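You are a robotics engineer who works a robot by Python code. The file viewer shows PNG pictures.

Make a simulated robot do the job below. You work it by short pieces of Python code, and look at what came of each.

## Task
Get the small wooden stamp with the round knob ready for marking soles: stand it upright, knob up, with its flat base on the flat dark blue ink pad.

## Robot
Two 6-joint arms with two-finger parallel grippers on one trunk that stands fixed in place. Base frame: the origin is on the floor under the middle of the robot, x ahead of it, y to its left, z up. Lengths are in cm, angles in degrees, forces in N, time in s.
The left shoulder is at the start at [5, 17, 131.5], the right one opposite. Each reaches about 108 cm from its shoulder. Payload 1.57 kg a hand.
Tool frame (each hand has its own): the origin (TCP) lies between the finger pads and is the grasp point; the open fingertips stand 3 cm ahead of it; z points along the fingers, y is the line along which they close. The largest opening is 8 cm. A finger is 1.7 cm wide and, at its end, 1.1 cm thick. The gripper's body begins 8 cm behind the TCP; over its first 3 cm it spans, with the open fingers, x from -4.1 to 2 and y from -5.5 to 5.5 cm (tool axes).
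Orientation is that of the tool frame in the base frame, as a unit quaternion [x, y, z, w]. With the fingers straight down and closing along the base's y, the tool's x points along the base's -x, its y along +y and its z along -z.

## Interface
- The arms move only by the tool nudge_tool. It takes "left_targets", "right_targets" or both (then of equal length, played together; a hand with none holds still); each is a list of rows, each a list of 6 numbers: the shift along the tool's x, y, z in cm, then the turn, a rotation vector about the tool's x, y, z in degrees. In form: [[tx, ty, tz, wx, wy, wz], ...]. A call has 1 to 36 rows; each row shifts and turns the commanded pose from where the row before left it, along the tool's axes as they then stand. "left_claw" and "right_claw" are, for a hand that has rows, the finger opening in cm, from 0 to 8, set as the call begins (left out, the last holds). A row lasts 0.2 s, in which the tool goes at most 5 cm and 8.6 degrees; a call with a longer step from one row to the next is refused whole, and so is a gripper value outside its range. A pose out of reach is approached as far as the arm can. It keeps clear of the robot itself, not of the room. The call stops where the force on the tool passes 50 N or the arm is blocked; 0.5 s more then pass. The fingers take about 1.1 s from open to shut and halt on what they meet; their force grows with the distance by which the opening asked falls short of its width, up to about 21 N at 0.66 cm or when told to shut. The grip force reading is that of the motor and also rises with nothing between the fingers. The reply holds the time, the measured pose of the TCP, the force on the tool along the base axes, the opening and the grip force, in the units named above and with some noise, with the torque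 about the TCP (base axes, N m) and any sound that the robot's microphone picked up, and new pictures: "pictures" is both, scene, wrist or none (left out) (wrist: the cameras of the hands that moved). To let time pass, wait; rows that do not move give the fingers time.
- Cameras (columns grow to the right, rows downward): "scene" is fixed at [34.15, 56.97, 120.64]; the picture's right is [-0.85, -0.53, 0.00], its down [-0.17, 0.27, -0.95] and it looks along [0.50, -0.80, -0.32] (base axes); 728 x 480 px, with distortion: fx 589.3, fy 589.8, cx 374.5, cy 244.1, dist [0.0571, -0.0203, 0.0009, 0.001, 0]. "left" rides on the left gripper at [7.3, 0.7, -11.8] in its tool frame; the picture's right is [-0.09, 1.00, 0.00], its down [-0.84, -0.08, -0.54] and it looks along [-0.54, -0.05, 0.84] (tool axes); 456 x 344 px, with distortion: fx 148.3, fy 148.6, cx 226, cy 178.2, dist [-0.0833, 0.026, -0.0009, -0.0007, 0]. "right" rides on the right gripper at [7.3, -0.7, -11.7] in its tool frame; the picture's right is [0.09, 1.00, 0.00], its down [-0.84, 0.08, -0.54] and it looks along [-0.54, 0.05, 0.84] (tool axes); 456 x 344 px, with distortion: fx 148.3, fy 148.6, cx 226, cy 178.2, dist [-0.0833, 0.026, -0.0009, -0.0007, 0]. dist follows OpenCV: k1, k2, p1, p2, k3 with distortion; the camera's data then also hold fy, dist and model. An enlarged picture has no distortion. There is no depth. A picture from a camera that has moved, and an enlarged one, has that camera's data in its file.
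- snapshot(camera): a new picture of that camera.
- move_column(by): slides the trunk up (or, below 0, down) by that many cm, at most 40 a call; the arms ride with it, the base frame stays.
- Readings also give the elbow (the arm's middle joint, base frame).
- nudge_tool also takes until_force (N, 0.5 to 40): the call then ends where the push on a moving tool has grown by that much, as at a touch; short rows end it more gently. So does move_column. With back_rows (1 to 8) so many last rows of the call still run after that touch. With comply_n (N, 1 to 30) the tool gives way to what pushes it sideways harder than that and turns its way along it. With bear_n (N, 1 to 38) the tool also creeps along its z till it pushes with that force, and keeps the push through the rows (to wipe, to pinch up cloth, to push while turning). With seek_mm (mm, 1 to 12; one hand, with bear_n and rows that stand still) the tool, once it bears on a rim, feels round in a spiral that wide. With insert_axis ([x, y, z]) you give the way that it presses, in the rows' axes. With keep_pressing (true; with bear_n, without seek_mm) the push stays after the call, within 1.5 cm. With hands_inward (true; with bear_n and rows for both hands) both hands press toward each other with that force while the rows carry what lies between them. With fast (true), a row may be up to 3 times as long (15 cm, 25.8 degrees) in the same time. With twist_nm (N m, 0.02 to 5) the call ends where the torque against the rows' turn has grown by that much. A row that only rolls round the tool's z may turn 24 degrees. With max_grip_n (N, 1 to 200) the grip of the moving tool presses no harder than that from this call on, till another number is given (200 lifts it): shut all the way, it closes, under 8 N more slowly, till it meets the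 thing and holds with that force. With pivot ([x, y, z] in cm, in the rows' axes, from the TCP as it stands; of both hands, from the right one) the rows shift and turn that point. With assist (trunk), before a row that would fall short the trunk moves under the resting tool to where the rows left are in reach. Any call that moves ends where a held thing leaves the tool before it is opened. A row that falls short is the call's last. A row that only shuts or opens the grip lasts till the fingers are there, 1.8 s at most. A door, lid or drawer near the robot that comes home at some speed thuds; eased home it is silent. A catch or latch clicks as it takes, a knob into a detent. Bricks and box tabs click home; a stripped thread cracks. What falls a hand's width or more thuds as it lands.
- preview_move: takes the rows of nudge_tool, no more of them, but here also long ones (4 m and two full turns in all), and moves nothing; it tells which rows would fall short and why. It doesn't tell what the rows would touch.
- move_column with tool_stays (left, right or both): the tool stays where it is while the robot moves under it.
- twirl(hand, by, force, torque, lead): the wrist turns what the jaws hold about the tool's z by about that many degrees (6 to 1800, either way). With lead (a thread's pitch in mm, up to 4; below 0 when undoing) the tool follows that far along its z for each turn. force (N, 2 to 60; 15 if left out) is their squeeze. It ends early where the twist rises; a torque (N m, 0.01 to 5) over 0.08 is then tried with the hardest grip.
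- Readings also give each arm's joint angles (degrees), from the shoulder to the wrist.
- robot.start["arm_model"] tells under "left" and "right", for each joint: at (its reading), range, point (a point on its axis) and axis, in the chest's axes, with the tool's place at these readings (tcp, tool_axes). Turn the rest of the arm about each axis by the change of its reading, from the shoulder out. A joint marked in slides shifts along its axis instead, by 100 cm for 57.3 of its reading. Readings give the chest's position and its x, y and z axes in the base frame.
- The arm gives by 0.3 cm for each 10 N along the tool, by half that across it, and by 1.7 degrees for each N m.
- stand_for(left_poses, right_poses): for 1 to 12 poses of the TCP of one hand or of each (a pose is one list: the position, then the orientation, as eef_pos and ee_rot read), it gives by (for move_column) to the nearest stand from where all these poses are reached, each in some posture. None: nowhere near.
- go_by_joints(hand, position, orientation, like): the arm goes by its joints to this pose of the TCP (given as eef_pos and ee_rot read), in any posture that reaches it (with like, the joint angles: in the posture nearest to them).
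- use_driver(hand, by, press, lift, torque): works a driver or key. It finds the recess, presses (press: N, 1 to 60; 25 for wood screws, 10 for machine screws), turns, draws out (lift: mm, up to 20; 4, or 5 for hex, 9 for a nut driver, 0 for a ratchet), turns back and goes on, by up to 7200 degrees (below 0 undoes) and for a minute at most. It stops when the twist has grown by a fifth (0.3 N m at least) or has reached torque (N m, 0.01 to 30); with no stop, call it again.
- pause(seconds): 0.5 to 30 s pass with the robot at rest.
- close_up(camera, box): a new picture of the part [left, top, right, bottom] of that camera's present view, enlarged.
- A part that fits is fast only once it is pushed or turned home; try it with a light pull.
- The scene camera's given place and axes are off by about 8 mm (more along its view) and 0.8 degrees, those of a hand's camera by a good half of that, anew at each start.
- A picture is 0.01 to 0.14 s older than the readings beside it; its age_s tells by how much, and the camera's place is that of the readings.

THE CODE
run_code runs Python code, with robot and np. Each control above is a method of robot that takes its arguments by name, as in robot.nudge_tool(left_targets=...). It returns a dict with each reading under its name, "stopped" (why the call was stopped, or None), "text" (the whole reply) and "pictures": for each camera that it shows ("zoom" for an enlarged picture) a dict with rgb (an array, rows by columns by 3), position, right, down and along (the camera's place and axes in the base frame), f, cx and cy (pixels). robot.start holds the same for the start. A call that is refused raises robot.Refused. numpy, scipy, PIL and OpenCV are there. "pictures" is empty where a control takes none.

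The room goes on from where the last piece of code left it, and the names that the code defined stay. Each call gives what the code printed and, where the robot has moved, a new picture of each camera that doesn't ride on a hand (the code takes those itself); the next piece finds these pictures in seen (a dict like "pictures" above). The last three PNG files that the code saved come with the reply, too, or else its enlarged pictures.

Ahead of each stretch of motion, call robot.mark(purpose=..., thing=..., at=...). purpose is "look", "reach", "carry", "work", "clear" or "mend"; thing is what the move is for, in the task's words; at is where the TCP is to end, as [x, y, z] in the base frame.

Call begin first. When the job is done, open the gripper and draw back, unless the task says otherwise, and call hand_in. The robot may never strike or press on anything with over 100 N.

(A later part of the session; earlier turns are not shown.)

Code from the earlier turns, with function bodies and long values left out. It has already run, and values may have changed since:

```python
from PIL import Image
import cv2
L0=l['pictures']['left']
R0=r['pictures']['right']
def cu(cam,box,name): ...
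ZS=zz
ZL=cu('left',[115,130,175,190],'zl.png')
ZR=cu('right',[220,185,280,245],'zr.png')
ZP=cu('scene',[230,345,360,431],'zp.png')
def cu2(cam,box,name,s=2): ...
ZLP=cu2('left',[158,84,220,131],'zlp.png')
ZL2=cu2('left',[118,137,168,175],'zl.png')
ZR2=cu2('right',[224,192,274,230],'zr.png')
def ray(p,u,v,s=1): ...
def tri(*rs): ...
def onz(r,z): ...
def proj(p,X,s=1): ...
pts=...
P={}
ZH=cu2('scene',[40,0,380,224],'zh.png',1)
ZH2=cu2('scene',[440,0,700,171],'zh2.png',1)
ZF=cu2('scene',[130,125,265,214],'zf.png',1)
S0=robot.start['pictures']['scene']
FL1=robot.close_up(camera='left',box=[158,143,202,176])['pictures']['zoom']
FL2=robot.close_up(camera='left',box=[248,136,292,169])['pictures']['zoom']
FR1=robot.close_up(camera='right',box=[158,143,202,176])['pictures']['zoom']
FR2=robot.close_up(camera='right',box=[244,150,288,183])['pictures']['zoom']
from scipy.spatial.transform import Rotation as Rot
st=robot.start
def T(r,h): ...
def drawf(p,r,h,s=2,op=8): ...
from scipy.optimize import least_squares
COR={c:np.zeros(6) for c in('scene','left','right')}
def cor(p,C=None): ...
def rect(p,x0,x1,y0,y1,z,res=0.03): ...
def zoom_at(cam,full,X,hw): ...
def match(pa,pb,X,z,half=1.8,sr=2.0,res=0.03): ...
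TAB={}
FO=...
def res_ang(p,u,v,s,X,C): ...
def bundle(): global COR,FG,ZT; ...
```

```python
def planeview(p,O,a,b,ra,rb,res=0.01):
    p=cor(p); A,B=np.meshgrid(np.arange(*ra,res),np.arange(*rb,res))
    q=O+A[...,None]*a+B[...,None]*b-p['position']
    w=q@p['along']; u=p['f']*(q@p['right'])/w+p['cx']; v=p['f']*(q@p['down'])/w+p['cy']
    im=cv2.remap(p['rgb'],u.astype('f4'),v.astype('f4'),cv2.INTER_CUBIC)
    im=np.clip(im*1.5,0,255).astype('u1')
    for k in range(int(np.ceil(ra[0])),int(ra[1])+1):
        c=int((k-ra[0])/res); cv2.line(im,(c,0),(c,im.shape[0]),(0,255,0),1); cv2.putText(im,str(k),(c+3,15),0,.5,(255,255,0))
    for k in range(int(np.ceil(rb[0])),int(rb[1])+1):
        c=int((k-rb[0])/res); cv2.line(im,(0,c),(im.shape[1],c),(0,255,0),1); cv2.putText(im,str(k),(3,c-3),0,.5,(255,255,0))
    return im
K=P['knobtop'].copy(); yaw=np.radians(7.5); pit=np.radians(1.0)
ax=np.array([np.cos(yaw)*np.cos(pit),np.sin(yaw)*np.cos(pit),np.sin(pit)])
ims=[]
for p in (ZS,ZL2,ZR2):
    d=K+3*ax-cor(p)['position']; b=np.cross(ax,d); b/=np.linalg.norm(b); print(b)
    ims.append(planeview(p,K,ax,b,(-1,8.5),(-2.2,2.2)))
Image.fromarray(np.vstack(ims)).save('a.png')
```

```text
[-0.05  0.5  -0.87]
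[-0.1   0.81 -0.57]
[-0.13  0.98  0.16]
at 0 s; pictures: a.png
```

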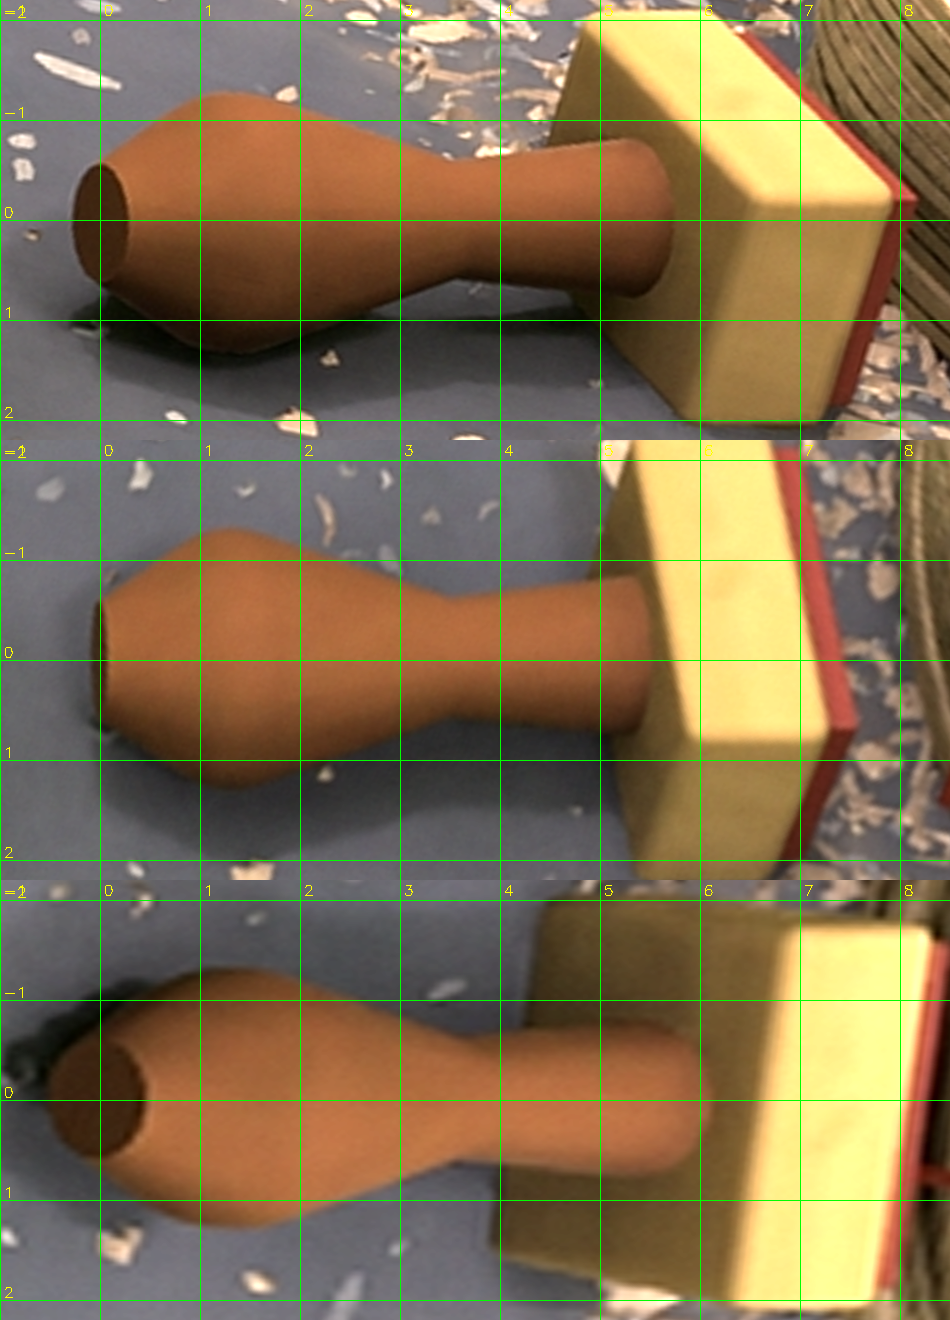

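```python
from scipy.spatial.transform import Slerp
def Rgrasp(yaw,beta):
    y=np.radians(yaw);b=np.radians(beta)
    z=np.array([np.sin(b)*np.cos(y),np.sin(b)*np.sin(y),-np.cos(b)]); yy=np.array([-np.sin(y),np.cos(y),0])
    return np.array([np.cross(yy,z),yy,z]).T
def rows_from(poses):
    out=[]
    for (p0,R0_),(p1,R1) in zip(poses[:-1],poses[1:]):
        out.append([float(a) for a in np.r_[R0_.T@(p1-p0),np.degrees(Rot.from_matrix(R0_.T@R1).as_rotvec())]])
    return out
def ease(n): 
    s=np.linspace(0,1,n+1); return s*s*(3-2*s)
def level_path(p0,Ra,xy,Rb,n):
    wz=p0[2]-22*Ra[2,2]; sl=Slerp([0,1],Rot.from_matrix([Ra,Rb])); ps=[]
    for s in ease(n):
        R=sl(s).as_matrix(); ps.append((np.r_[p0[:2]+(np.array(xy)-p0[:2])*s,wz+22*R[2,2]],R))
    return ps
def joints(p,R):
    W=p-22*R[:,2]; d=W[:2]-[4.96,17.05]; psi=np.arctan2(d[1],d[0])
    M=Rot.from_euler('z',-psi).as_matrix()@R; z=M[:,2]
    j6=-np.arccos(z[0]); j5=np.arctan2(-z[1],-z[2])
    N=Rot.from_rotvec([-j5,0,0]).as_matrix()@Rot.from_rotvec([0,-(j6+np.pi/2),0]).as_matrix()
    Q=N.T@M@np.diag([-1,1,-1]); j7=np.arctan2(Q[1,0],Q[0,0])
    return np.array([np.degrees(psi),np.linalg.norm(d),*np.degrees([j5,j6,j7])]),W
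Rg=Rgrasp(7.3,25); G=K+3.85*ax; G[2]=79.5
TG=G-2.13*Rg[:,2]; print(TG,joints(TG,Rg))
PADC=np.mean([P['pad '+c] for c in 'ABCD'],0)
for phi in (60,75,85):
    Rf=Rgrasp(phi-180,-66.5); pf=PADC+[0,0,3.15]-2.13*Rf[:,2]; print(phi,pf,joints(pf,Rf),robot.stand_for(left_poses=[[*map(float,pf),*map(float,Rot.from_matrix(Rf).as_quat())]])['text'])
p0,Ra=T(st,'left'); path=level_path(p0,Ra,TG[:2],Rg,11); rows=rows_from(path)
pv=robot.preview_move(left_targets=rows); print(pv['text'])
if 'fall short' not in pv['text']:
    robot.mark(purpose='reach',thing='small wooden stamp',at=[float(a) for a in TG])
    r1=robot.nudge_tool(left_targets=rows,left_claw=5.5); print(r1['text'],path[-1][0])
```

```text
[87.68 -9.53 81.43] (array([-20.7 ,  78.57, -12.35, -68.09,  30.39]), array([ 78.46, -10.72, 101.37]))
60 [76.25  5.99 83.22] (array([-25.  ,  67.53, -66.42, -85.41, -92.  ]), array([ 66.16, -11.49,  91.99])) by: None
75 [76.72  5.79 83.22] (array([-24.8 ,  73.3 , -66.19, -98.98, -86.06]), array([ 71.5 , -13.7 ,  91.99])) by: None
85 [77.06  5.73 83.22] (array([ -24.07,   77.04,  -65.3 , -107.43,  -82.15]), array([ 75.3 , -14.37,  91.99])) by: None
every row is in reach
t: 2.6
left_eef_pos: [87.6, -9.62, 111.44]
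left_ee_rot: [-0.062, 0.975, 0.014, 0.215]
left_wrist_force: [0.2, -0.2, 0.0]
left_ft_torque: [-0.01, -0.02, 0.0]
left_opening: 5.5
left_grasp_force: 0.1
left_joint angles: [-20.7, 0.0, 11.0, 11.0, -12.3, -68.2, 30.4]
left_elbow: [68.89, -7.11, 131.37]
right_eef_pos: [56.57, -21.19, 109.27]
right_ee_rot: [0.001, 1.0, -0.002, 0.0]
right_wrist_force: [-0.6, 1.1, -0.4]
right_ft_torque: [0.0, 0.04, -0.01]
right_opening: 8.0
right_grasp_force: 0.0
right_joint angles: [4.6, 0.0, 3.7, 2.9, -0.1, -90.0, -4.6]
right_elbow: [46.41, -20.48, 131.53]
left joints allow a turn about the tool's z of: [200.0, -140.0]
trunk travel left (down, up): [-82.0, 15.0]
chest position: [0.04, 0.06, 131.39]
chest axes: [[1.0, 0.0, -0.0006], [0.0, 1.0, 0.0005], [0.0006, -0.0005, 1.0]] [ 87.68  -9.53 111.43]
at 3 s; pictures: scene
```

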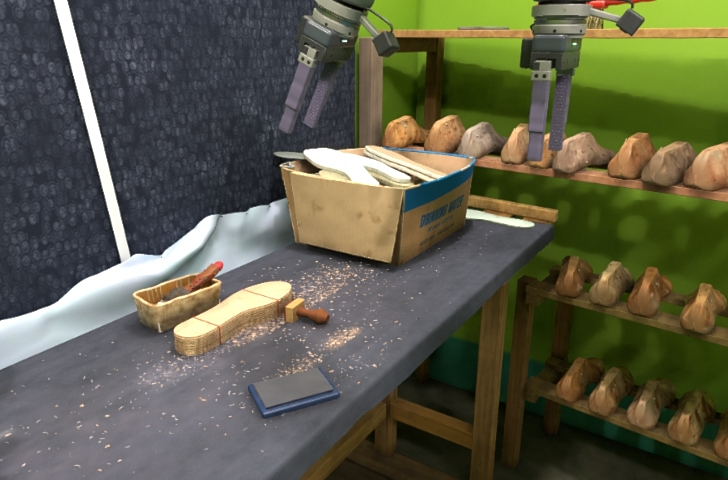

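```python
def snap(cam):
    r=robot.snapshot(camera=cam); p=r['pictures'][cam]; p['cam']=cam; return p,r
L1,rr=snap('left'); print(rr['text'][:300]); Image.fromarray(L1['rgb']).resize((912,688),Image.LANCZOS).save('l.png')
R1,_=snap('right'); Image.fromarray(R1['rgb']).resize((912,688),Image.LANCZOS).save('r.png')
p1,Rc=T(r1,'left')
print(robot.stand_for(left_poses=[[*map(float,TG),*map(float,Rot.from_matrix(Rg).as_quat())]])['text'])
for phi in (45,60,75,85,-31,-70,-100):
    Rf=Rgrasp(phi-180,-66.5); pf=PADC+[0,0,3.15]-2.13*Rf[:,2]
    print(phi,joints(pf,Rf),robot.preview_move(left_targets=rows_from(level_path(p1,Rc,pf[:2],Rf,30)))['text'])
def addtab(full,cam,hw,thr=0.7):
    for X,obs in TAB.items():
        X3=onz(ray(cor(obs[0][0]),*obs[0][1:]),ZT)
        u,v=proj(cor(full),X3)
        if not(20<u<436 and 15<v<235): continue
        b=zoom_at(cam,full,X3,hw); sc,uv,d=match(obs[0][0],b,X3,ZT,sr=1.0); print(X,round(float(sc),2),np.array(d))
        if sc>thr: obs.append((b,*uv,1))
addtab(L1,'left',30)
ZL3=zoom_at('left',L1,G,28); Image.fromarray(ZL3['rgb']).resize((912,694),Image.LANCZOS).save('zl.png')
bundle()
```

```text
taken
by: -30.0
45 (array([-23.84,  61.9 , -65.  , -70.67, -98.77]), array([61.58, -7.97, 91.99])) every row is in reach
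60 (array([-25.  ,  67.53, -66.42, -85.41, -92.  ]), array([ 66.16, -11.49,  91.99])) every row is in reach
75 (array([-24.8 ,  73.3 , -66.19, -98.98, -86.06]), array([ 71.5 , -13.7 ,  91.99])) every row is in reach
85 (array([ -24.07,   77.04,  -65.3 , -107.43,  -82.15]), array([ 75.3 , -14.37,  91.99])) every row is in reach
-31 (array([  2.18,  53.34,  51.53, -39.86, 121.38]), array([58.26, 19.08, 91.99])) every row is in reach
-70 (array([ 10.01,  65.7 ,  66.18, -80.85,  94.02]), array([69.66, 28.47, 91.99])) every row is in reach
-100 (array([   9.27,   77.12,   65.27, -107.62,   82.06]), array([81.07, 29.47, 91.99])) every row is in reach
(84, -4) 0.95 [-0.16 -0.07]
(90, -17) 0.97 [-0.16 -0.04]
(90, -24) 0.93 [-0.13 -0.04]
(84, 5) 0.93 [-0.19 -0.1 ]
(88, 12) 0.95 [-0.19 -0.1 ]
(91, 17) 0.93 [-0.22 -0.1 ]
(84, 18) 0.97 [-0.19 -0.13]
(96, -22) 0.94 [-0.16  0.02]
{'scene': array([-0.26, -0.41, -0.28, -0.94,  0.11, -0.34]), 'left': array([ 0.28,  0.24,  0.83,  0.04, -0.12,  0.6 ]), 'right': array([ 0.33, -0.18,  0.06, -0.03, -0.02, -0.14])} table 78.01393273624369 0.1534384602002172 [0.84 0.1  3.02] rms 0.37257602675787344 2.7533128674734075
knobtop [84.69 -9.93 79.3 ] [0.14 0.1  0.19]
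blk top front +y [89.7  -7.46 80.67] [0.15 0.1  0.19]
blk top front -y [ 90.29 -11.17  80.56] [0.16 0.11 0.19]
blk top back +y [91.02 -7.28 80.78] [0.16 0.1  0.19]
blk top back -y [ 91.5  -10.91  80.71] [0.16 0.11 0.19]
blk bot front +y [89.8  -7.44 78.12] [0.16 0.1  0.2 ]
band top [93.2  -8.03 81.  ] [0.16 0.1  0.19]
pad A [77.41  2.5  79.17] [0.13 0.14 0.28]
pad B [72.51  5.44 79.14] [0.11 0.12 0.26]
pad C [77.06 12.88 79.18] [0.11 0.09 0.25]
pad D [81.92  9.92 79.17] [0.13 0.11 0.27]
at 3 s; pictures: scene, l.png, r.png, zl.png
```

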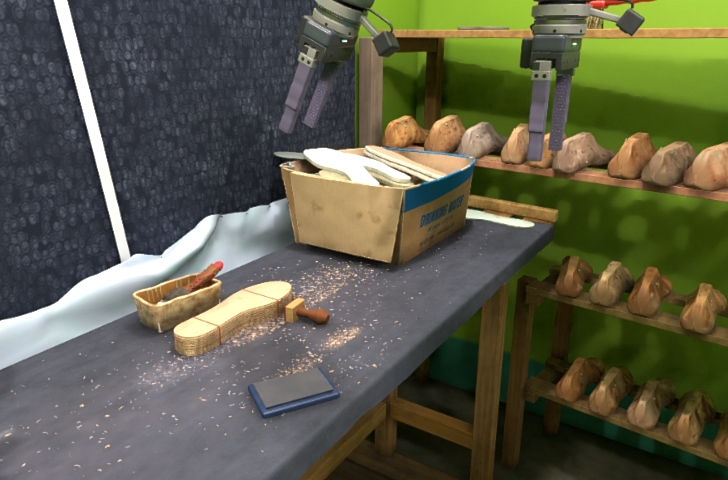

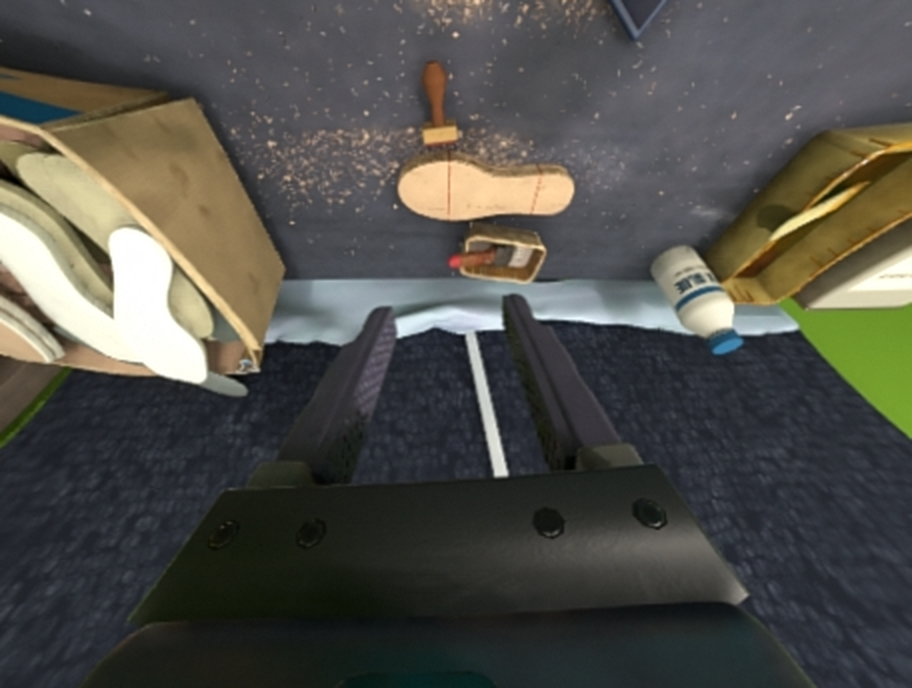

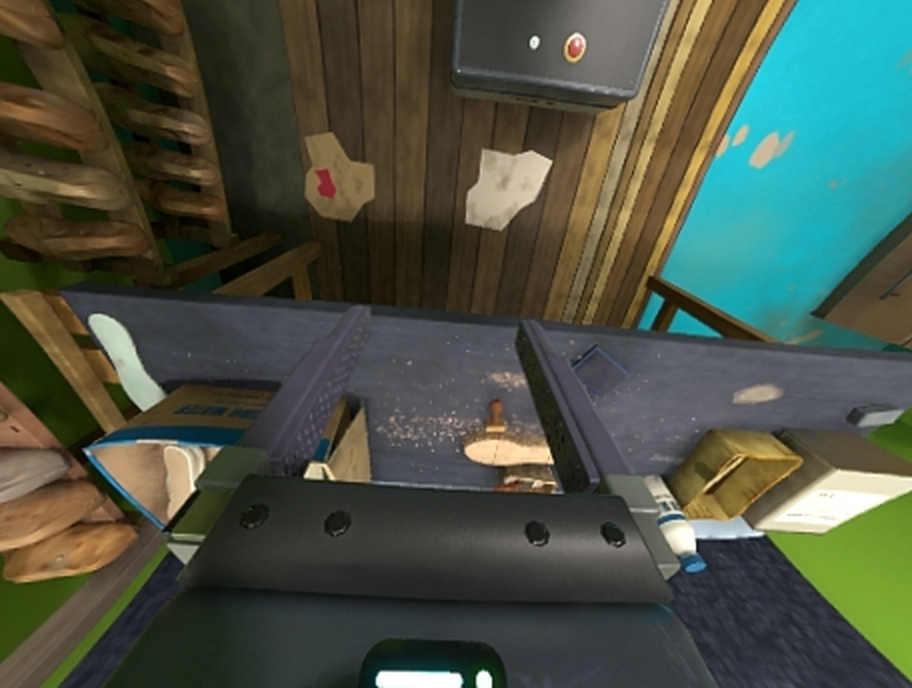

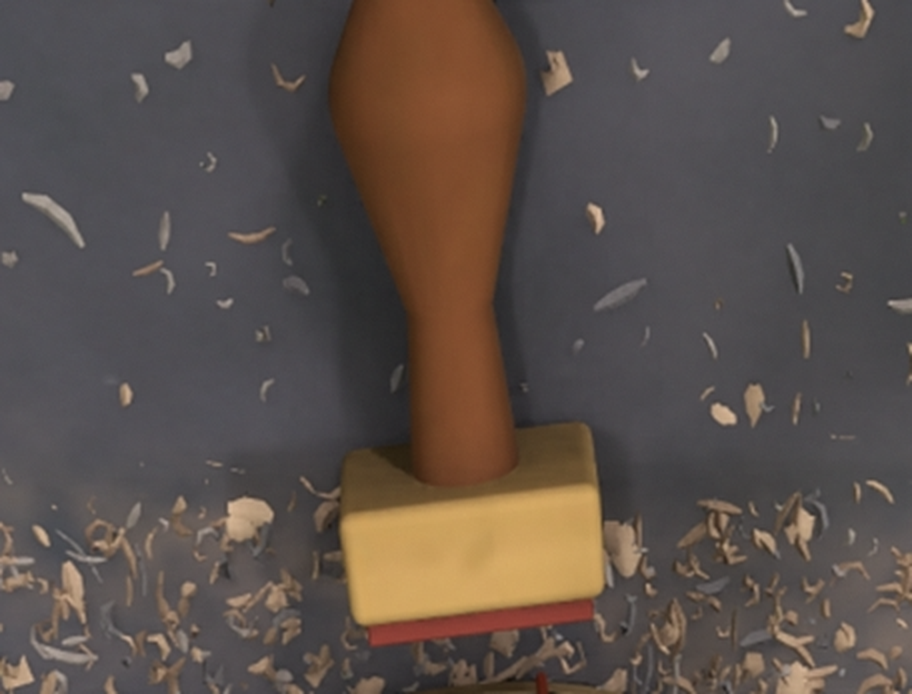

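```python
robot.mark(purpose='reach',thing='small wooden stamp',at=[float(a) for a in TG])
r2=robot.move_column(by=-27.5); print(r2['text'])
L2,_=snap('left'); Image.fromarray(L2['rgb']).resize((912,688),Image.LANCZOS).save('l.png')
ZL4=zoom_at('left',L2,G+[0,0,.5],55); Image.fromarray(drawf(cor(ZL4),r2,'left',2,5.7)).save('zl.png')
ZS4=zoom_at('scene',S0,G+[0,0,1.5],60); Image.fromarray(drawf(cor(ZS4),r2,'left',1,5.7)).save('zs.png')
```

```text
t: 6.1
left_eef_pos: [87.61, -9.57, 83.86]
left_ee_rot: [-0.062, 0.974, 0.014, 0.215]
left_wrist_force: [-0.6, 0.9, -0.5]
left_ft_torque: [0.0, 0.0, 0.0]
left_opening: 5.5
left_grasp_force: 0.0
left_joint angles: [-20.7, 0.0, 11.0, 11.0, -12.3, -68.0, 30.4]
left_elbow: [69.11, -7.16, 103.75]
right_eef_pos: [56.35, -21.24, 81.89]
right_ee_rot: [0.001, 1.0, -0.002, 0.0]
right_wrist_force: [0.0, 0.3, -0.6]
right_ft_torque: [0.03, -0.01, 0.0]
right_opening: 8.0
right_grasp_force: 0.1
right_joint angles: [4.7, 0.0, 3.7, 2.9, -0.1, -90.0, -4.6]
right_elbow: [46.32, -20.33, 104.01]
trunk travel left (down, up): [-54.5, 42.5]
chest position: [0.01, -0.07, 103.83]
chest axes: [[1.0, 0.0, -0.0007], [0.0, 1.0, 0.0004], [0.0007, -0.0004, 1.0]]
at 6 s; pictures: scene, l.png, zl.png, zs.png
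```

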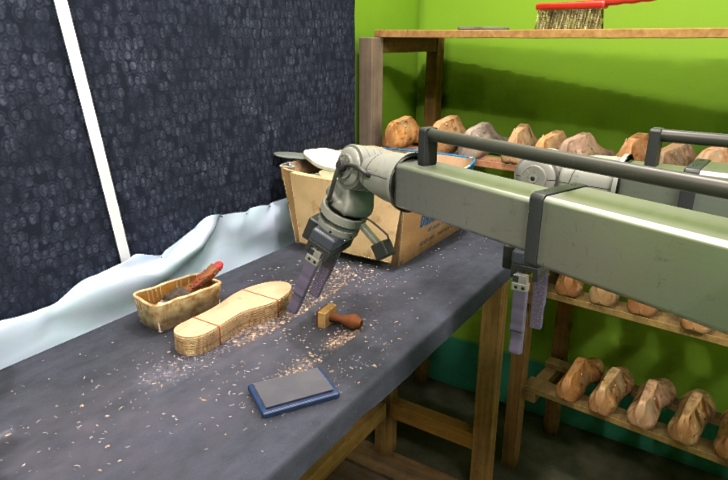

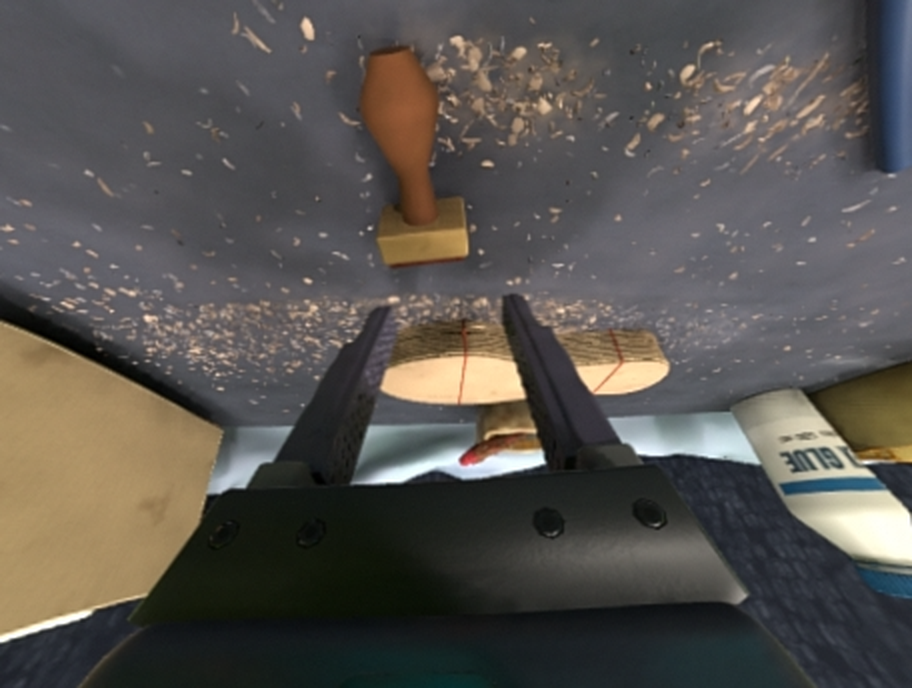

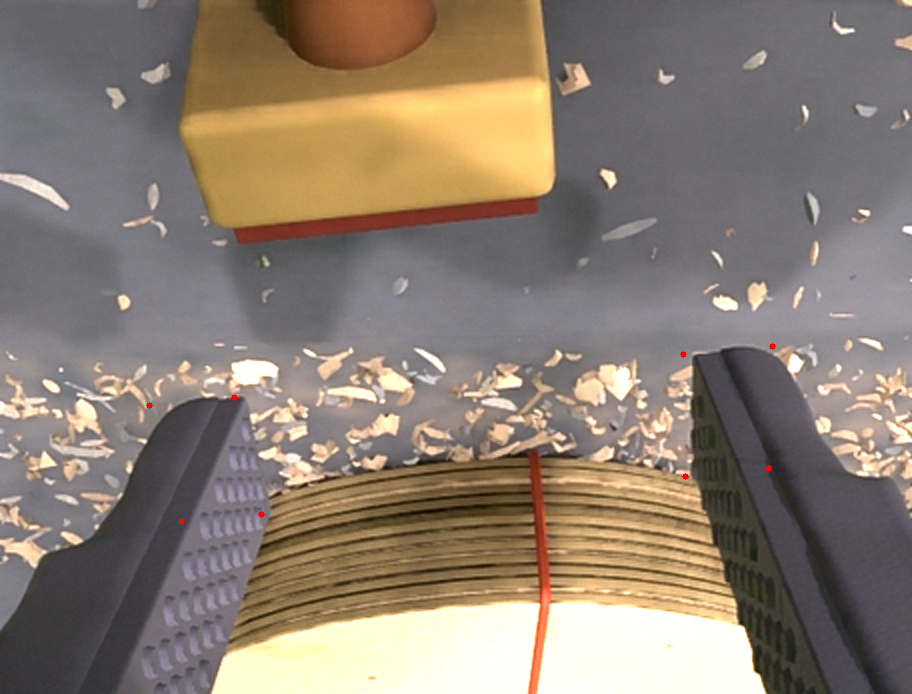

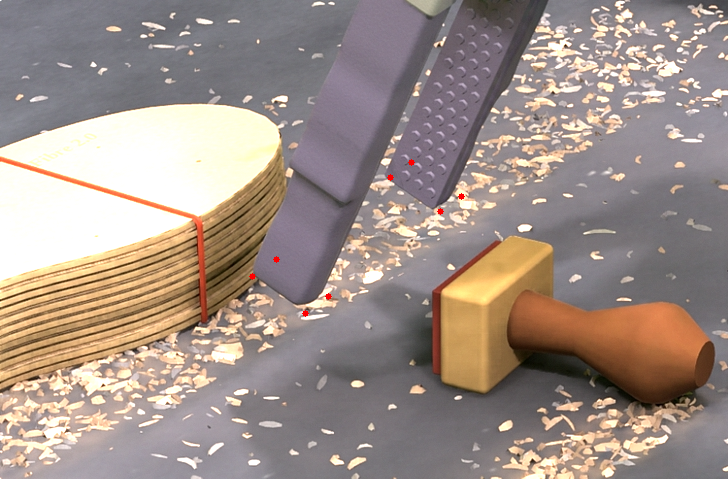

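```python
FO+=[(ZL4,244,395,2,r2,'left',1,-1),(ZL4,269,513,2,r2,'left',-1,-1),(ZL4,693,354,2,r2,'left',1,1),(ZL4,692,478,2,r2,'left',-1,1),
     (ZS4,389,175,1,r2,'left',-1,-1),(ZS4,439,209,1,r2,'left',1,-1)]
addtab(L2,'left',45,0.8); bundle()
ZL5=robot.close_up(camera='left',box=[125,15,290,140])['pictures']['zoom']; ZL5['cam']='left'
Image.fromarray(ZL5['rgb']).resize((912,694),Image.LANCZOS).save('zl.png')
ZS5=zoom_at('scene',S0,[82.5,-10.5,79.4],55); Image.fromarray(ZS5['rgb']).save('zs.png')
R2,_=snap('right'); ZR5=zoom_at('right',R2,[82.5,-10.5,79.4],35)
Image.fromarray(np.hstack([cv2.resize(R2['rgb'],(912,694)),cv2.resize(ZR5['rgb'],(912,694))])).save('r.png')
print(ZL5['rgb'].shape)
```

```text
(81, -10) 0.6 [-0.19  0.05]
(81, -2) 0.85 [-0.19 -0.01]
(84, -4) 0.9 [-0.19  0.02]
(90, -17) 0.96 [-0.22  0.08]
(90, -24) 0.95 [-0.19  0.14]
(84, 5) 0.92 [-0.22  0.02]
(88, 12) 0.95 [-0.22  0.11]
(91, 17) 0.85 [-0.19  0.2 ]
(82, -18) 0.47 [-0.13  0.05]
(96, -22) 0.94 [-0.22  0.14]
{'scene': array([-0.41, -0.64, -0.23, -1.09,  0.27, -0.53]), 'left': array([ 0.24,  0.37,  0.81,  0.45, -0.12,  0.67]), 'right': array([ 0.29, -0.1 ,  0.02,  0.21,  0.1 , -0.12])} table 78.06669918815551 0.07889558798754125 [0.85 0.1  2.99] rms 0.5406794392871698 2.6932792841962447
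knobtop [84.45 -9.89 79.36] [0.1  0.09 0.15]
blk top front +y [89.45 -7.42 80.7 ] [0.11 0.09 0.15]
blk top front -y [ 90.04 -11.12  80.58] [0.12 0.1  0.15]
blk top back +y [90.78 -7.24 80.8 ] [0.12 0.09 0.15]
blk top back -y [ 91.25 -10.87  80.73] [0.12 0.1  0.15]
blk bot front +y [89.54 -7.4  78.16] [0.12 0.09 0.16]
band top [92.95 -7.99 81.02] [0.13 0.09 0.15]
pad A [77.2   2.52 79.27] [0.09 0.13 0.25]
pad B [72.31  5.46 79.26] [0.08 0.11 0.23]
pad C [76.86 12.88 79.27] [0.09 0.09 0.22]
pad D [81.71  9.93 79.24] [0.11 0.1  0.24]
(347, 456, 3)
at 6 s; pictures: zl.png, zs.png, r.png
```

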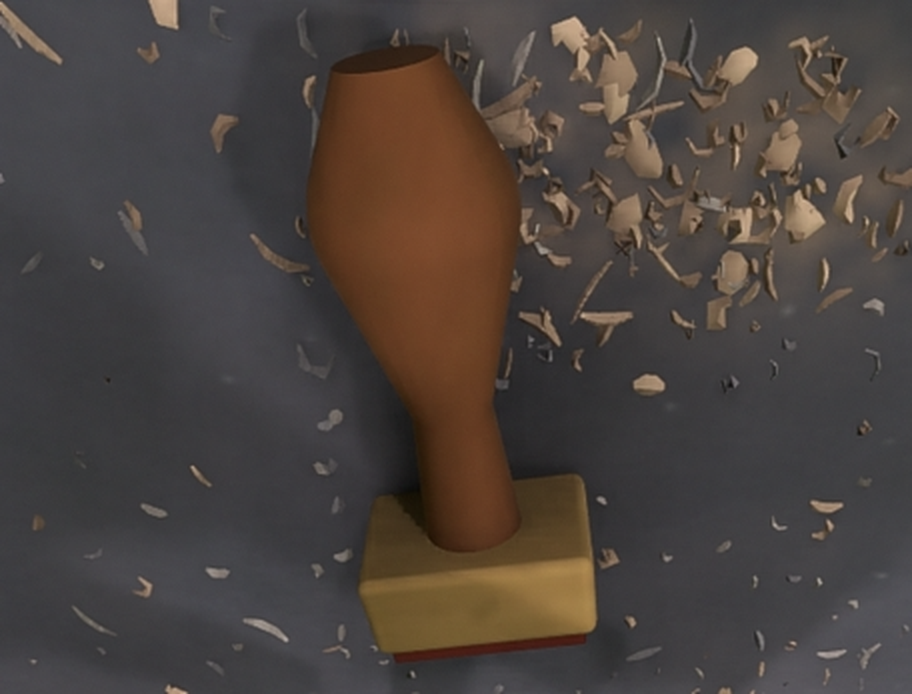

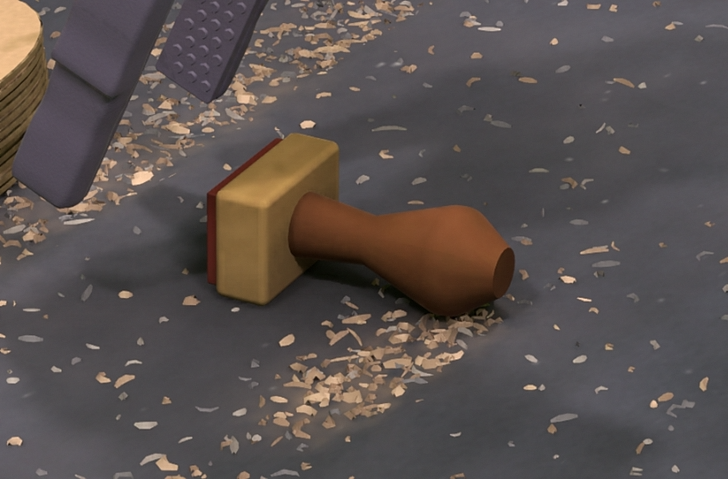

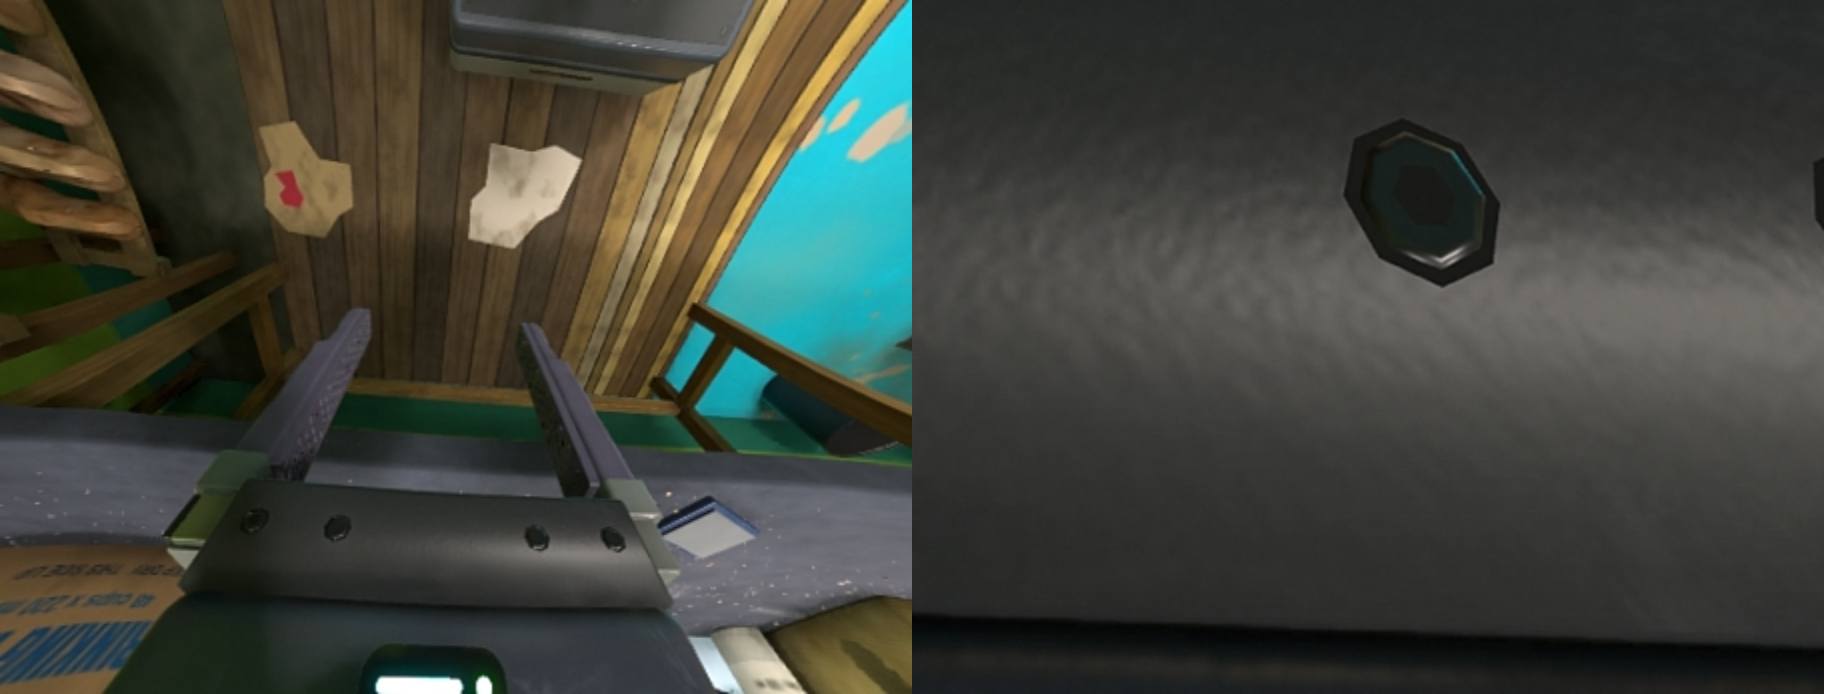

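```python
pts.update({
'n knobtop':[(ZS5,504,273,1),(ZL5,386,59,2)],
'n top front +y':[(ZS5,264,206,1),(ZL5,594,555,2)],
'n top front -y':[(ZS5,338,145,1),(ZL5,360,581,2)],
'n top back +y':[(ZS5,216,194,1),(ZL5,595,630,2)],
'n top back -y':[(ZS5,293,132,1),(ZL5,379,653,2)],
'n bot front +y':[(ZS5,265,305,1),(ZL5,583,475,2)]})
bundle()
K=P['n knobtop'].copy(); yaw=np.radians(7.3); pit=np.radians(1.5)
ax=np.array([np.cos(yaw)*np.cos(pit),np.sin(yaw)*np.cos(pit),np.sin(pit)])
ims=[]
for p in (ZS5,ZL5):
    d=K+3*ax-cor(p)['position']; b=np.cross(ax,d); b/=np.linalg.norm(b); print(b)
    ims.append(planeview(p,K,ax,b,(-1,9.5),(-2.7,2.7)))
Image.fromarray(np.vstack(ims)).save('a.png')
print(L2['position'], T(r2,'left')[0]+T(r2,'left')[1]@[7.3,.7,-11.8])
```

```text
{'scene': array([-0.42, -0.65, -0.23, -1.1 ,  0.28, -0.53]), 'left': array([ 0.24,  0.37,  0.81,  0.45, -0.12,  0.66]), 'right': array([ 0.29, -0.1 ,  0.02,  0.21,  0.1 , -0.13])} table 78.06380083961763 0.07874483058212874 [0.85 0.1  2.99] rms 0.5158489007242195 2.7091960953454053
knobtop [84.46 -9.9  79.35] [0.1  0.09 0.15]
blk top front +y [89.45 -7.42 80.69] [0.11 0.09 0.15]
blk top front -y [ 90.04 -11.12  80.58] [0.12 0.1  0.15]
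blk top back +y [90.78 -7.24 80.8 ] [0.12 0.09 0.15]
blk top back -y [ 91.25 -10.87  80.73] [0.12 0.1  0.15]
blk bot front +y [89.54 -7.4  78.15] [0.12 0.09 0.16]
band top [92.95 -7.99 81.01] [0.13 0.09 0.15]
pad A [77.2   2.52 79.26] [0.09 0.13 0.25]
pad B [72.31  5.45 79.25] [0.08 0.11 0.23]
pad C [76.86 12.88 79.27] [0.09 0.09 0.22]
pad D [81.71  9.92 79.24] [0.11 0.1  0.24]
n knobtop [ 79.05 -11.24  79.26] [0.07 0.05 0.24]
n top front +y [84.01 -8.67 80.66] [0.15 0.05 0.21]
n top front -y [ 84.5  -12.36  80.63] [0.19 0.07 0.27]
n top back +y [85.38 -8.55 80.69] [0.16 0.05 0.19]
n top back -y [ 85.86 -12.26  80.7 ] [0.2  0.07 0.24]
n bot front +y [84.15 -8.67 78.11] [0.13 0.05 0.22]
[-0.04  0.5  -0.86]
[-0.12  0.99 -0.12]
[ 76.09 -10.33  91.49] [ 76.03 -10.35  91.49]
at 6 s; pictures: a.png
```

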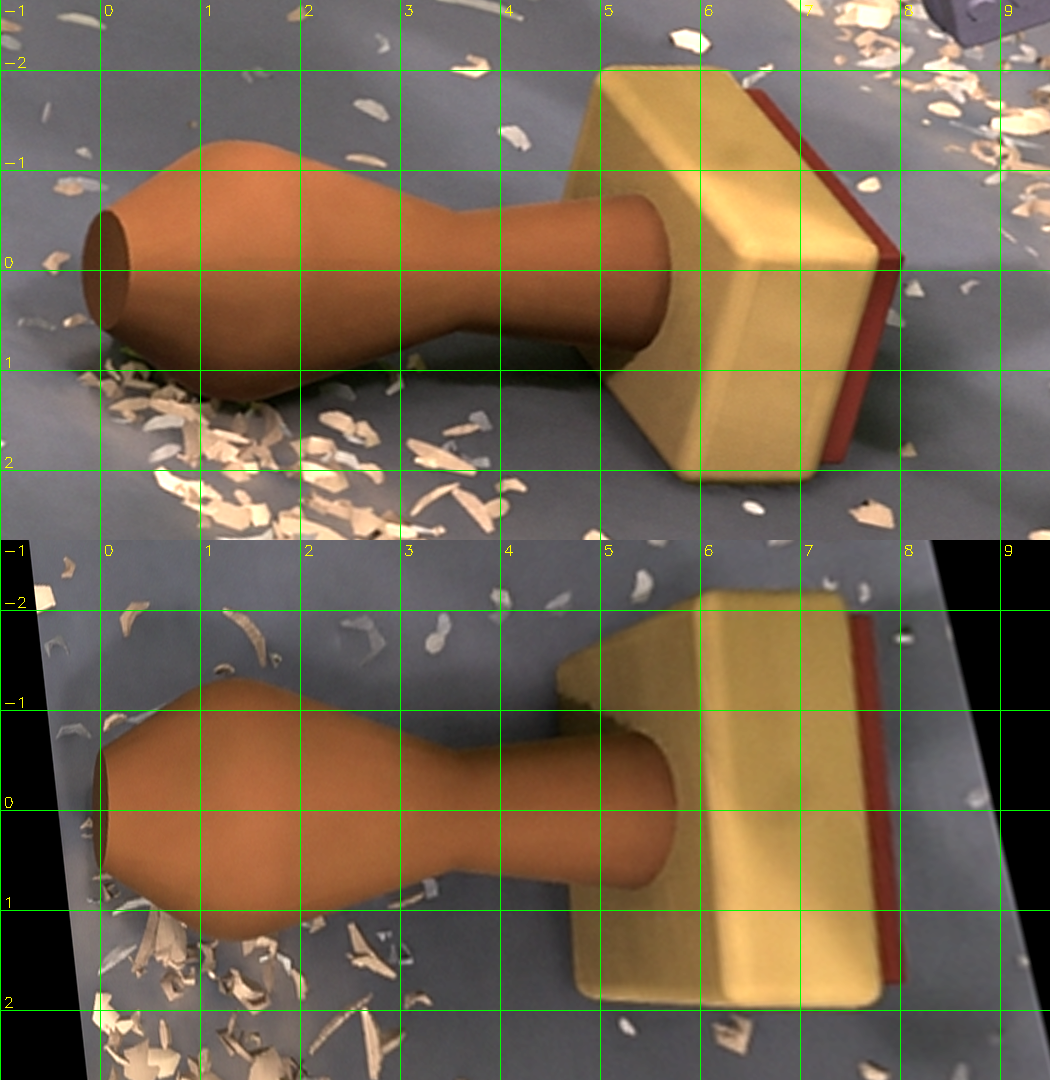

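```python
G=K+3.8*ax; G[2]=79.42; TG=G-2.13*Rg[:,2]
pc=np.array([87.63,-9.58,83.9]); d=np.r_[TG[:2]-pc[:2],0]; lat=Rg[:,1]*(d@Rg[:,1])
path=[(pc+(d-lat)*s+lat*(1-(1-s)**3),Rg) for s in ease(5)]
robot.mark(purpose='reach',thing='small wooden stamp',at=[float(a) for a in TG])
r3=robot.nudge_tool(left_targets=rows_from(path)); print(TG,r3['text'][:330])
L3,_=snap('left')
ZL6=robot.close_up(camera='left',box=[140,95,305,220])['pictures']['zoom']; ZL6['cam']='left'
ZS6=zoom_at('scene',S0,G+[0,0,1],55)
def drawgoal(p,s):
    im=drawf(cor(p),r3,'left',s,5.7)
    for sg in(-1,1):
        q=[proj(cor(p),TG+Rg@[x,sg*.75,z],s) for x,z in((-.85,1),(-.85,3),(.85,3),(.85,1))]
        cv2.polylines(im,[np.int32(q)],False,(0,255,0),1)
    cv2.circle(im,tuple(int(a) for a in proj(cor(p),K,s)),3,(0,255,255),-1)
    return im
Image.fromarray(drawgoal(ZL6,2)).save('zl.png');Image.fromarray(drawgoal(ZS6,1)).save('zs.png')
```

```text
[ 81.92 -10.87  81.35] t: 8.0
left_eef_pos: [81.94, -10.83, 83.97]
left_ee_rot: [-0.062, 0.974, 0.014, 0.215]
left_wrist_force: [0.0, 0.7, -0.2]
left_ft_torque: [0.01, -0.01, -0.03]
left_opening: 5.5
left_grasp_force: 0.1
left_joint angles: [-23.1, 0.0, 9.6, 9.6, -13.2, -68.6, 33.0]
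left_elbow: [63.55, -8.13, 104.2]
right_eef_pos: [56.33, -21.24, 81.9
at 8 s; pictures: scene, zl.png, zs.png
```

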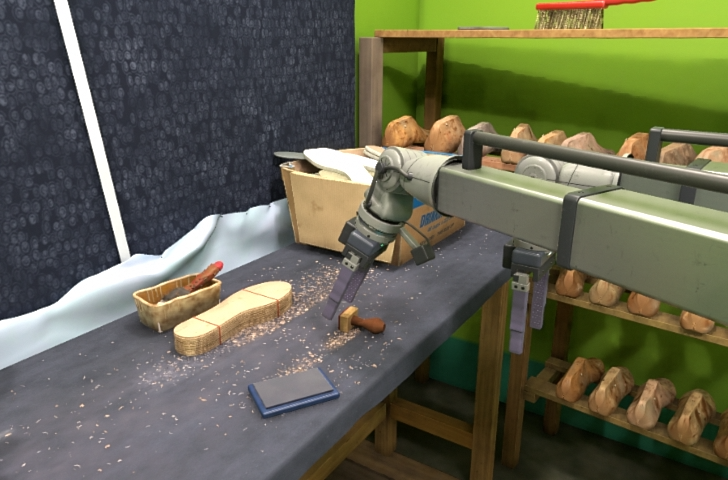

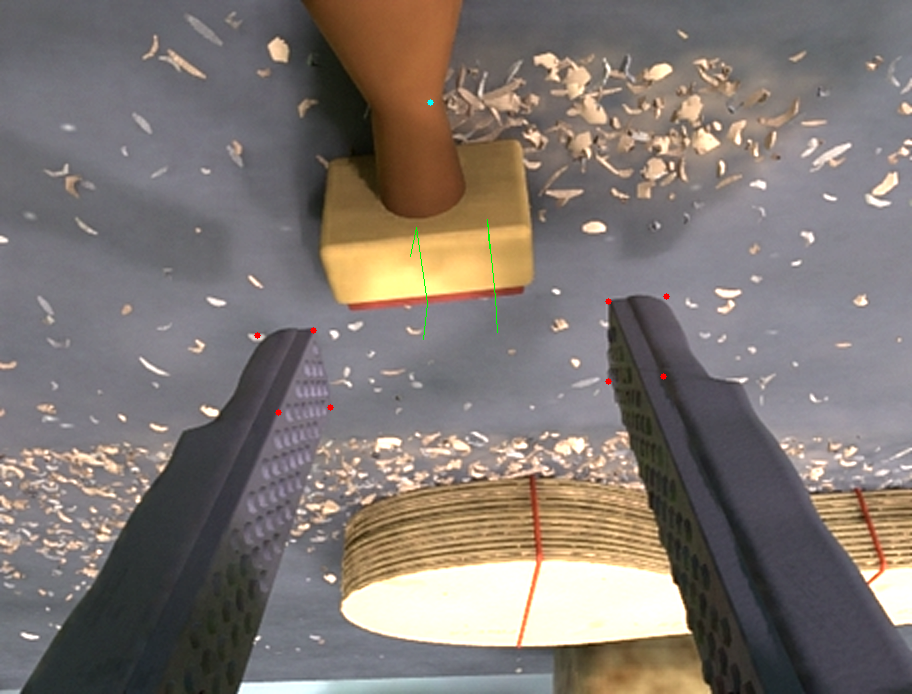

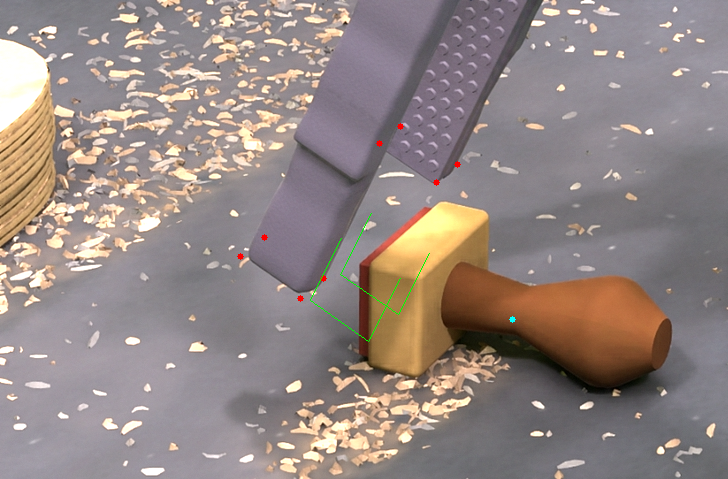

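```python
A=zoom_at('scene',S0,[78.5,-11.7,79.4],55)
r4=robot.pause(seconds=1.0); print(r4['text'][:200])
ZS7=zoom_at('scene',S0,[78.5,-11.7,79.4],55)
Image.fromarray(np.vstack([ZS7['rgb'],A['rgb']])).save('zs.png')
ZL7=robot.close_up(camera='left',box=[125,35,290,160])['pictures']['zoom']; ZL7['cam']='left'
Image.fromarray(ZL7['rgb']).resize((912,694),Image.LANCZOS).save('zl.png')
```

```text
t: 9.0
left_eef_pos: [81.94, -10.82, 83.97]
left_ee_rot: [-0.062, 0.974, 0.014, 0.215]
left_wrist_force: [-0.9, 0.7, 0.5]
left_mean force: [0.0, -0.06, 0.07]
left_ft_torque: [0.0, 0.0, -0.01]
left_ope
at 9 s; pictures: scene, zs.png, zl.png
```

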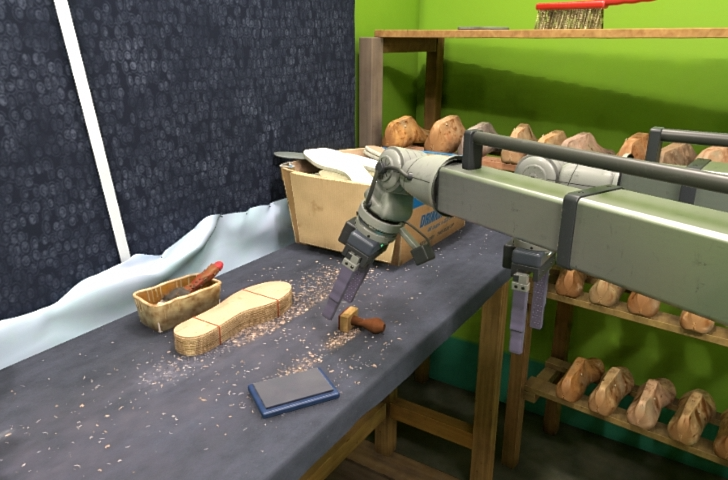

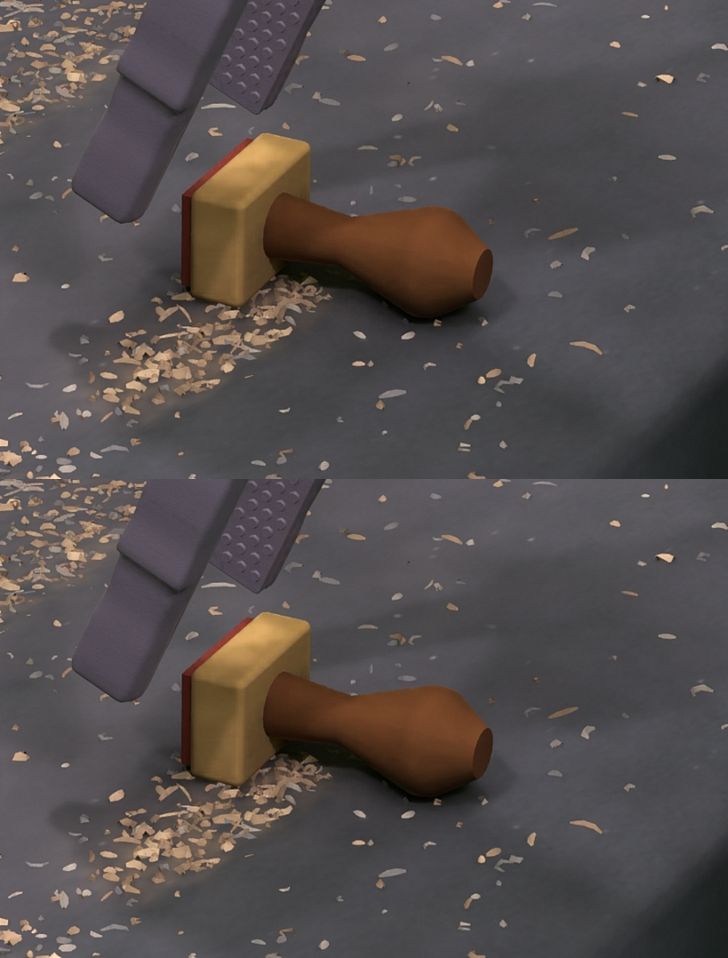

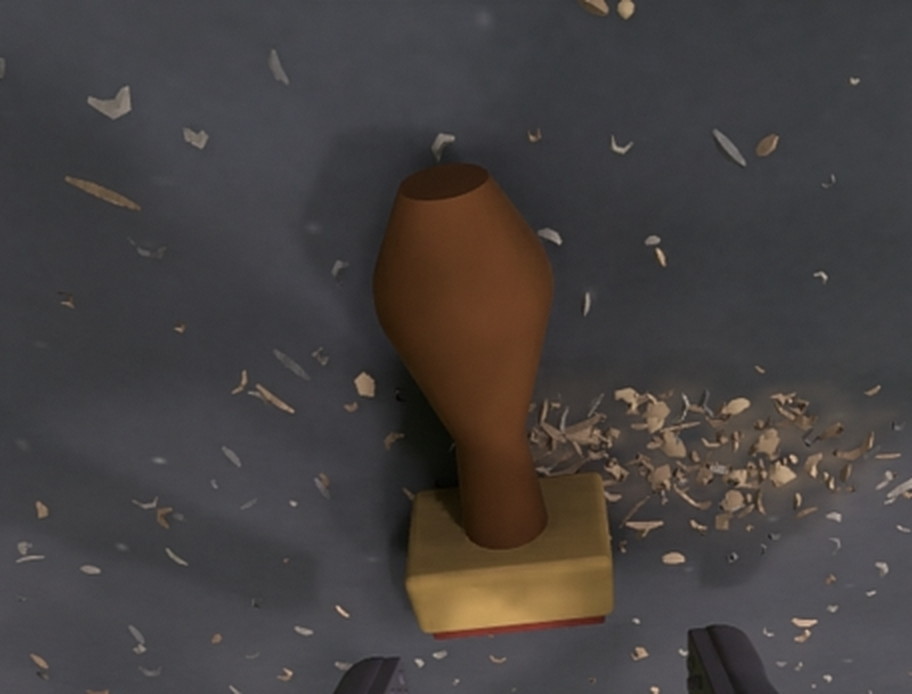

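```python
m={'knobtop':[(ZS7,482,274,1),(ZL7,444,182,2)],
'top front +y':[(ZS7,240,206,1),(ZL7,611,552,2)],
'top front -y':[(ZS7,309,144,1),(ZL7,407,571,2)],
'top back +y':[(ZS7,191,194,1),(ZL7,612,613,2)],
'top back -y':[(ZS7,263,132,1),(ZL7,423,633,2)],
'bot front +y':[(ZS7,241,307,1),(ZL7,602,474,2)]}
sh=[]
for k,v in m.items():
    X,e=tri(*[ray(cor(a[0]),*a[1:]) for a in v]); Y=onz(ray(cor(v[1][0]),*v[1][1:]),P['n '+k][2]); sh.append(Y-P['n '+k]); print(k,X,e,X-P['n '+k],sh[-1])
K=P['n knobtop']+np.mean(sh,0); G=K+3.8*ax; G[2]=79.42; TG=G-2.13*Rg[:,2]
pc=np.array([81.93,-10.84,83.94]); d=np.r_[TG[:2]-pc[:2],0]; lat=Rg[:,1]*(d@Rg[:,1]); print(d,np.std(sh,0))
if np.std(sh,0).max()<0.12:
    path=[(pc+(d-lat)*s+lat*(1-(1-s)**3),Rg) for s in ease(4)]
    robot.mark(purpose='reach',thing='small wooden stamp',at=[float(a) for a in TG])
    r3=robot.nudge_tool(left_targets=rows_from(path)); print(TG,r3['text'][:260])
    ZL6=robot.close_up(camera='left',box=[140,85,305,210])['pictures']['zoom']; ZL6['cam']='left'
    ZS6=zoom_at('scene',S0,G+[0,0,1],55)
    Image.fromarray(drawgoal(ZL6,2)).save('zl.png');Image.fromarray(drawgoal(ZS6,1)).save('zs.png')
```

```text
knobtop [ 75.49 -12.09  79.28] [0.02 0.02] [-3.56 -0.85  0.02] [-3.57 -0.86  0.  ]
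top front +y [80.46 -9.53 80.67] [0.09 0.09] [-3.55 -0.86  0.02] [-3.65 -0.88  0.  ]
top front -y [ 80.93 -13.17  80.65] [0.11 0.11] [-3.57 -0.81  0.02] [-3.71 -0.82  0.  ]
top back +y [81.8  -9.4  80.72] [0.03 0.03] [-3.58 -0.85  0.03] [-3.6  -0.85  0.  ]
top back -y [ 82.26 -13.04  80.74] [0.02 0.02] [-3.6  -0.78  0.04] [-3.58 -0.79  0.  ]
bot front +y [80.53 -9.5  78.14] [0.03 0.03] [-3.62 -0.84  0.03] [-3.57 -0.83  0.  ]
[-3.62 -0.87  0.  ] [0.05 0.03 0.  ]
[ 78.31 -11.71  81.35] t: 10.4
left_eef_pos: [78.27, -11.57, 84.03]
left_ee_rot: [-0.062, 0.974, 0.014, 0.215]
left_wrist_force: [0.0, -1.0, -0.4]
left_ft_torque: [-0.01, -0.01, 0.0]
left_opening: 5.5
left_grasp_force: 0.1
left_joint angles: [-24.9, 0.0, 8.8, 8.8, -13.9, -69.0, 34.9
at 10 s; pictures: scene, zl.png, zs.png
```

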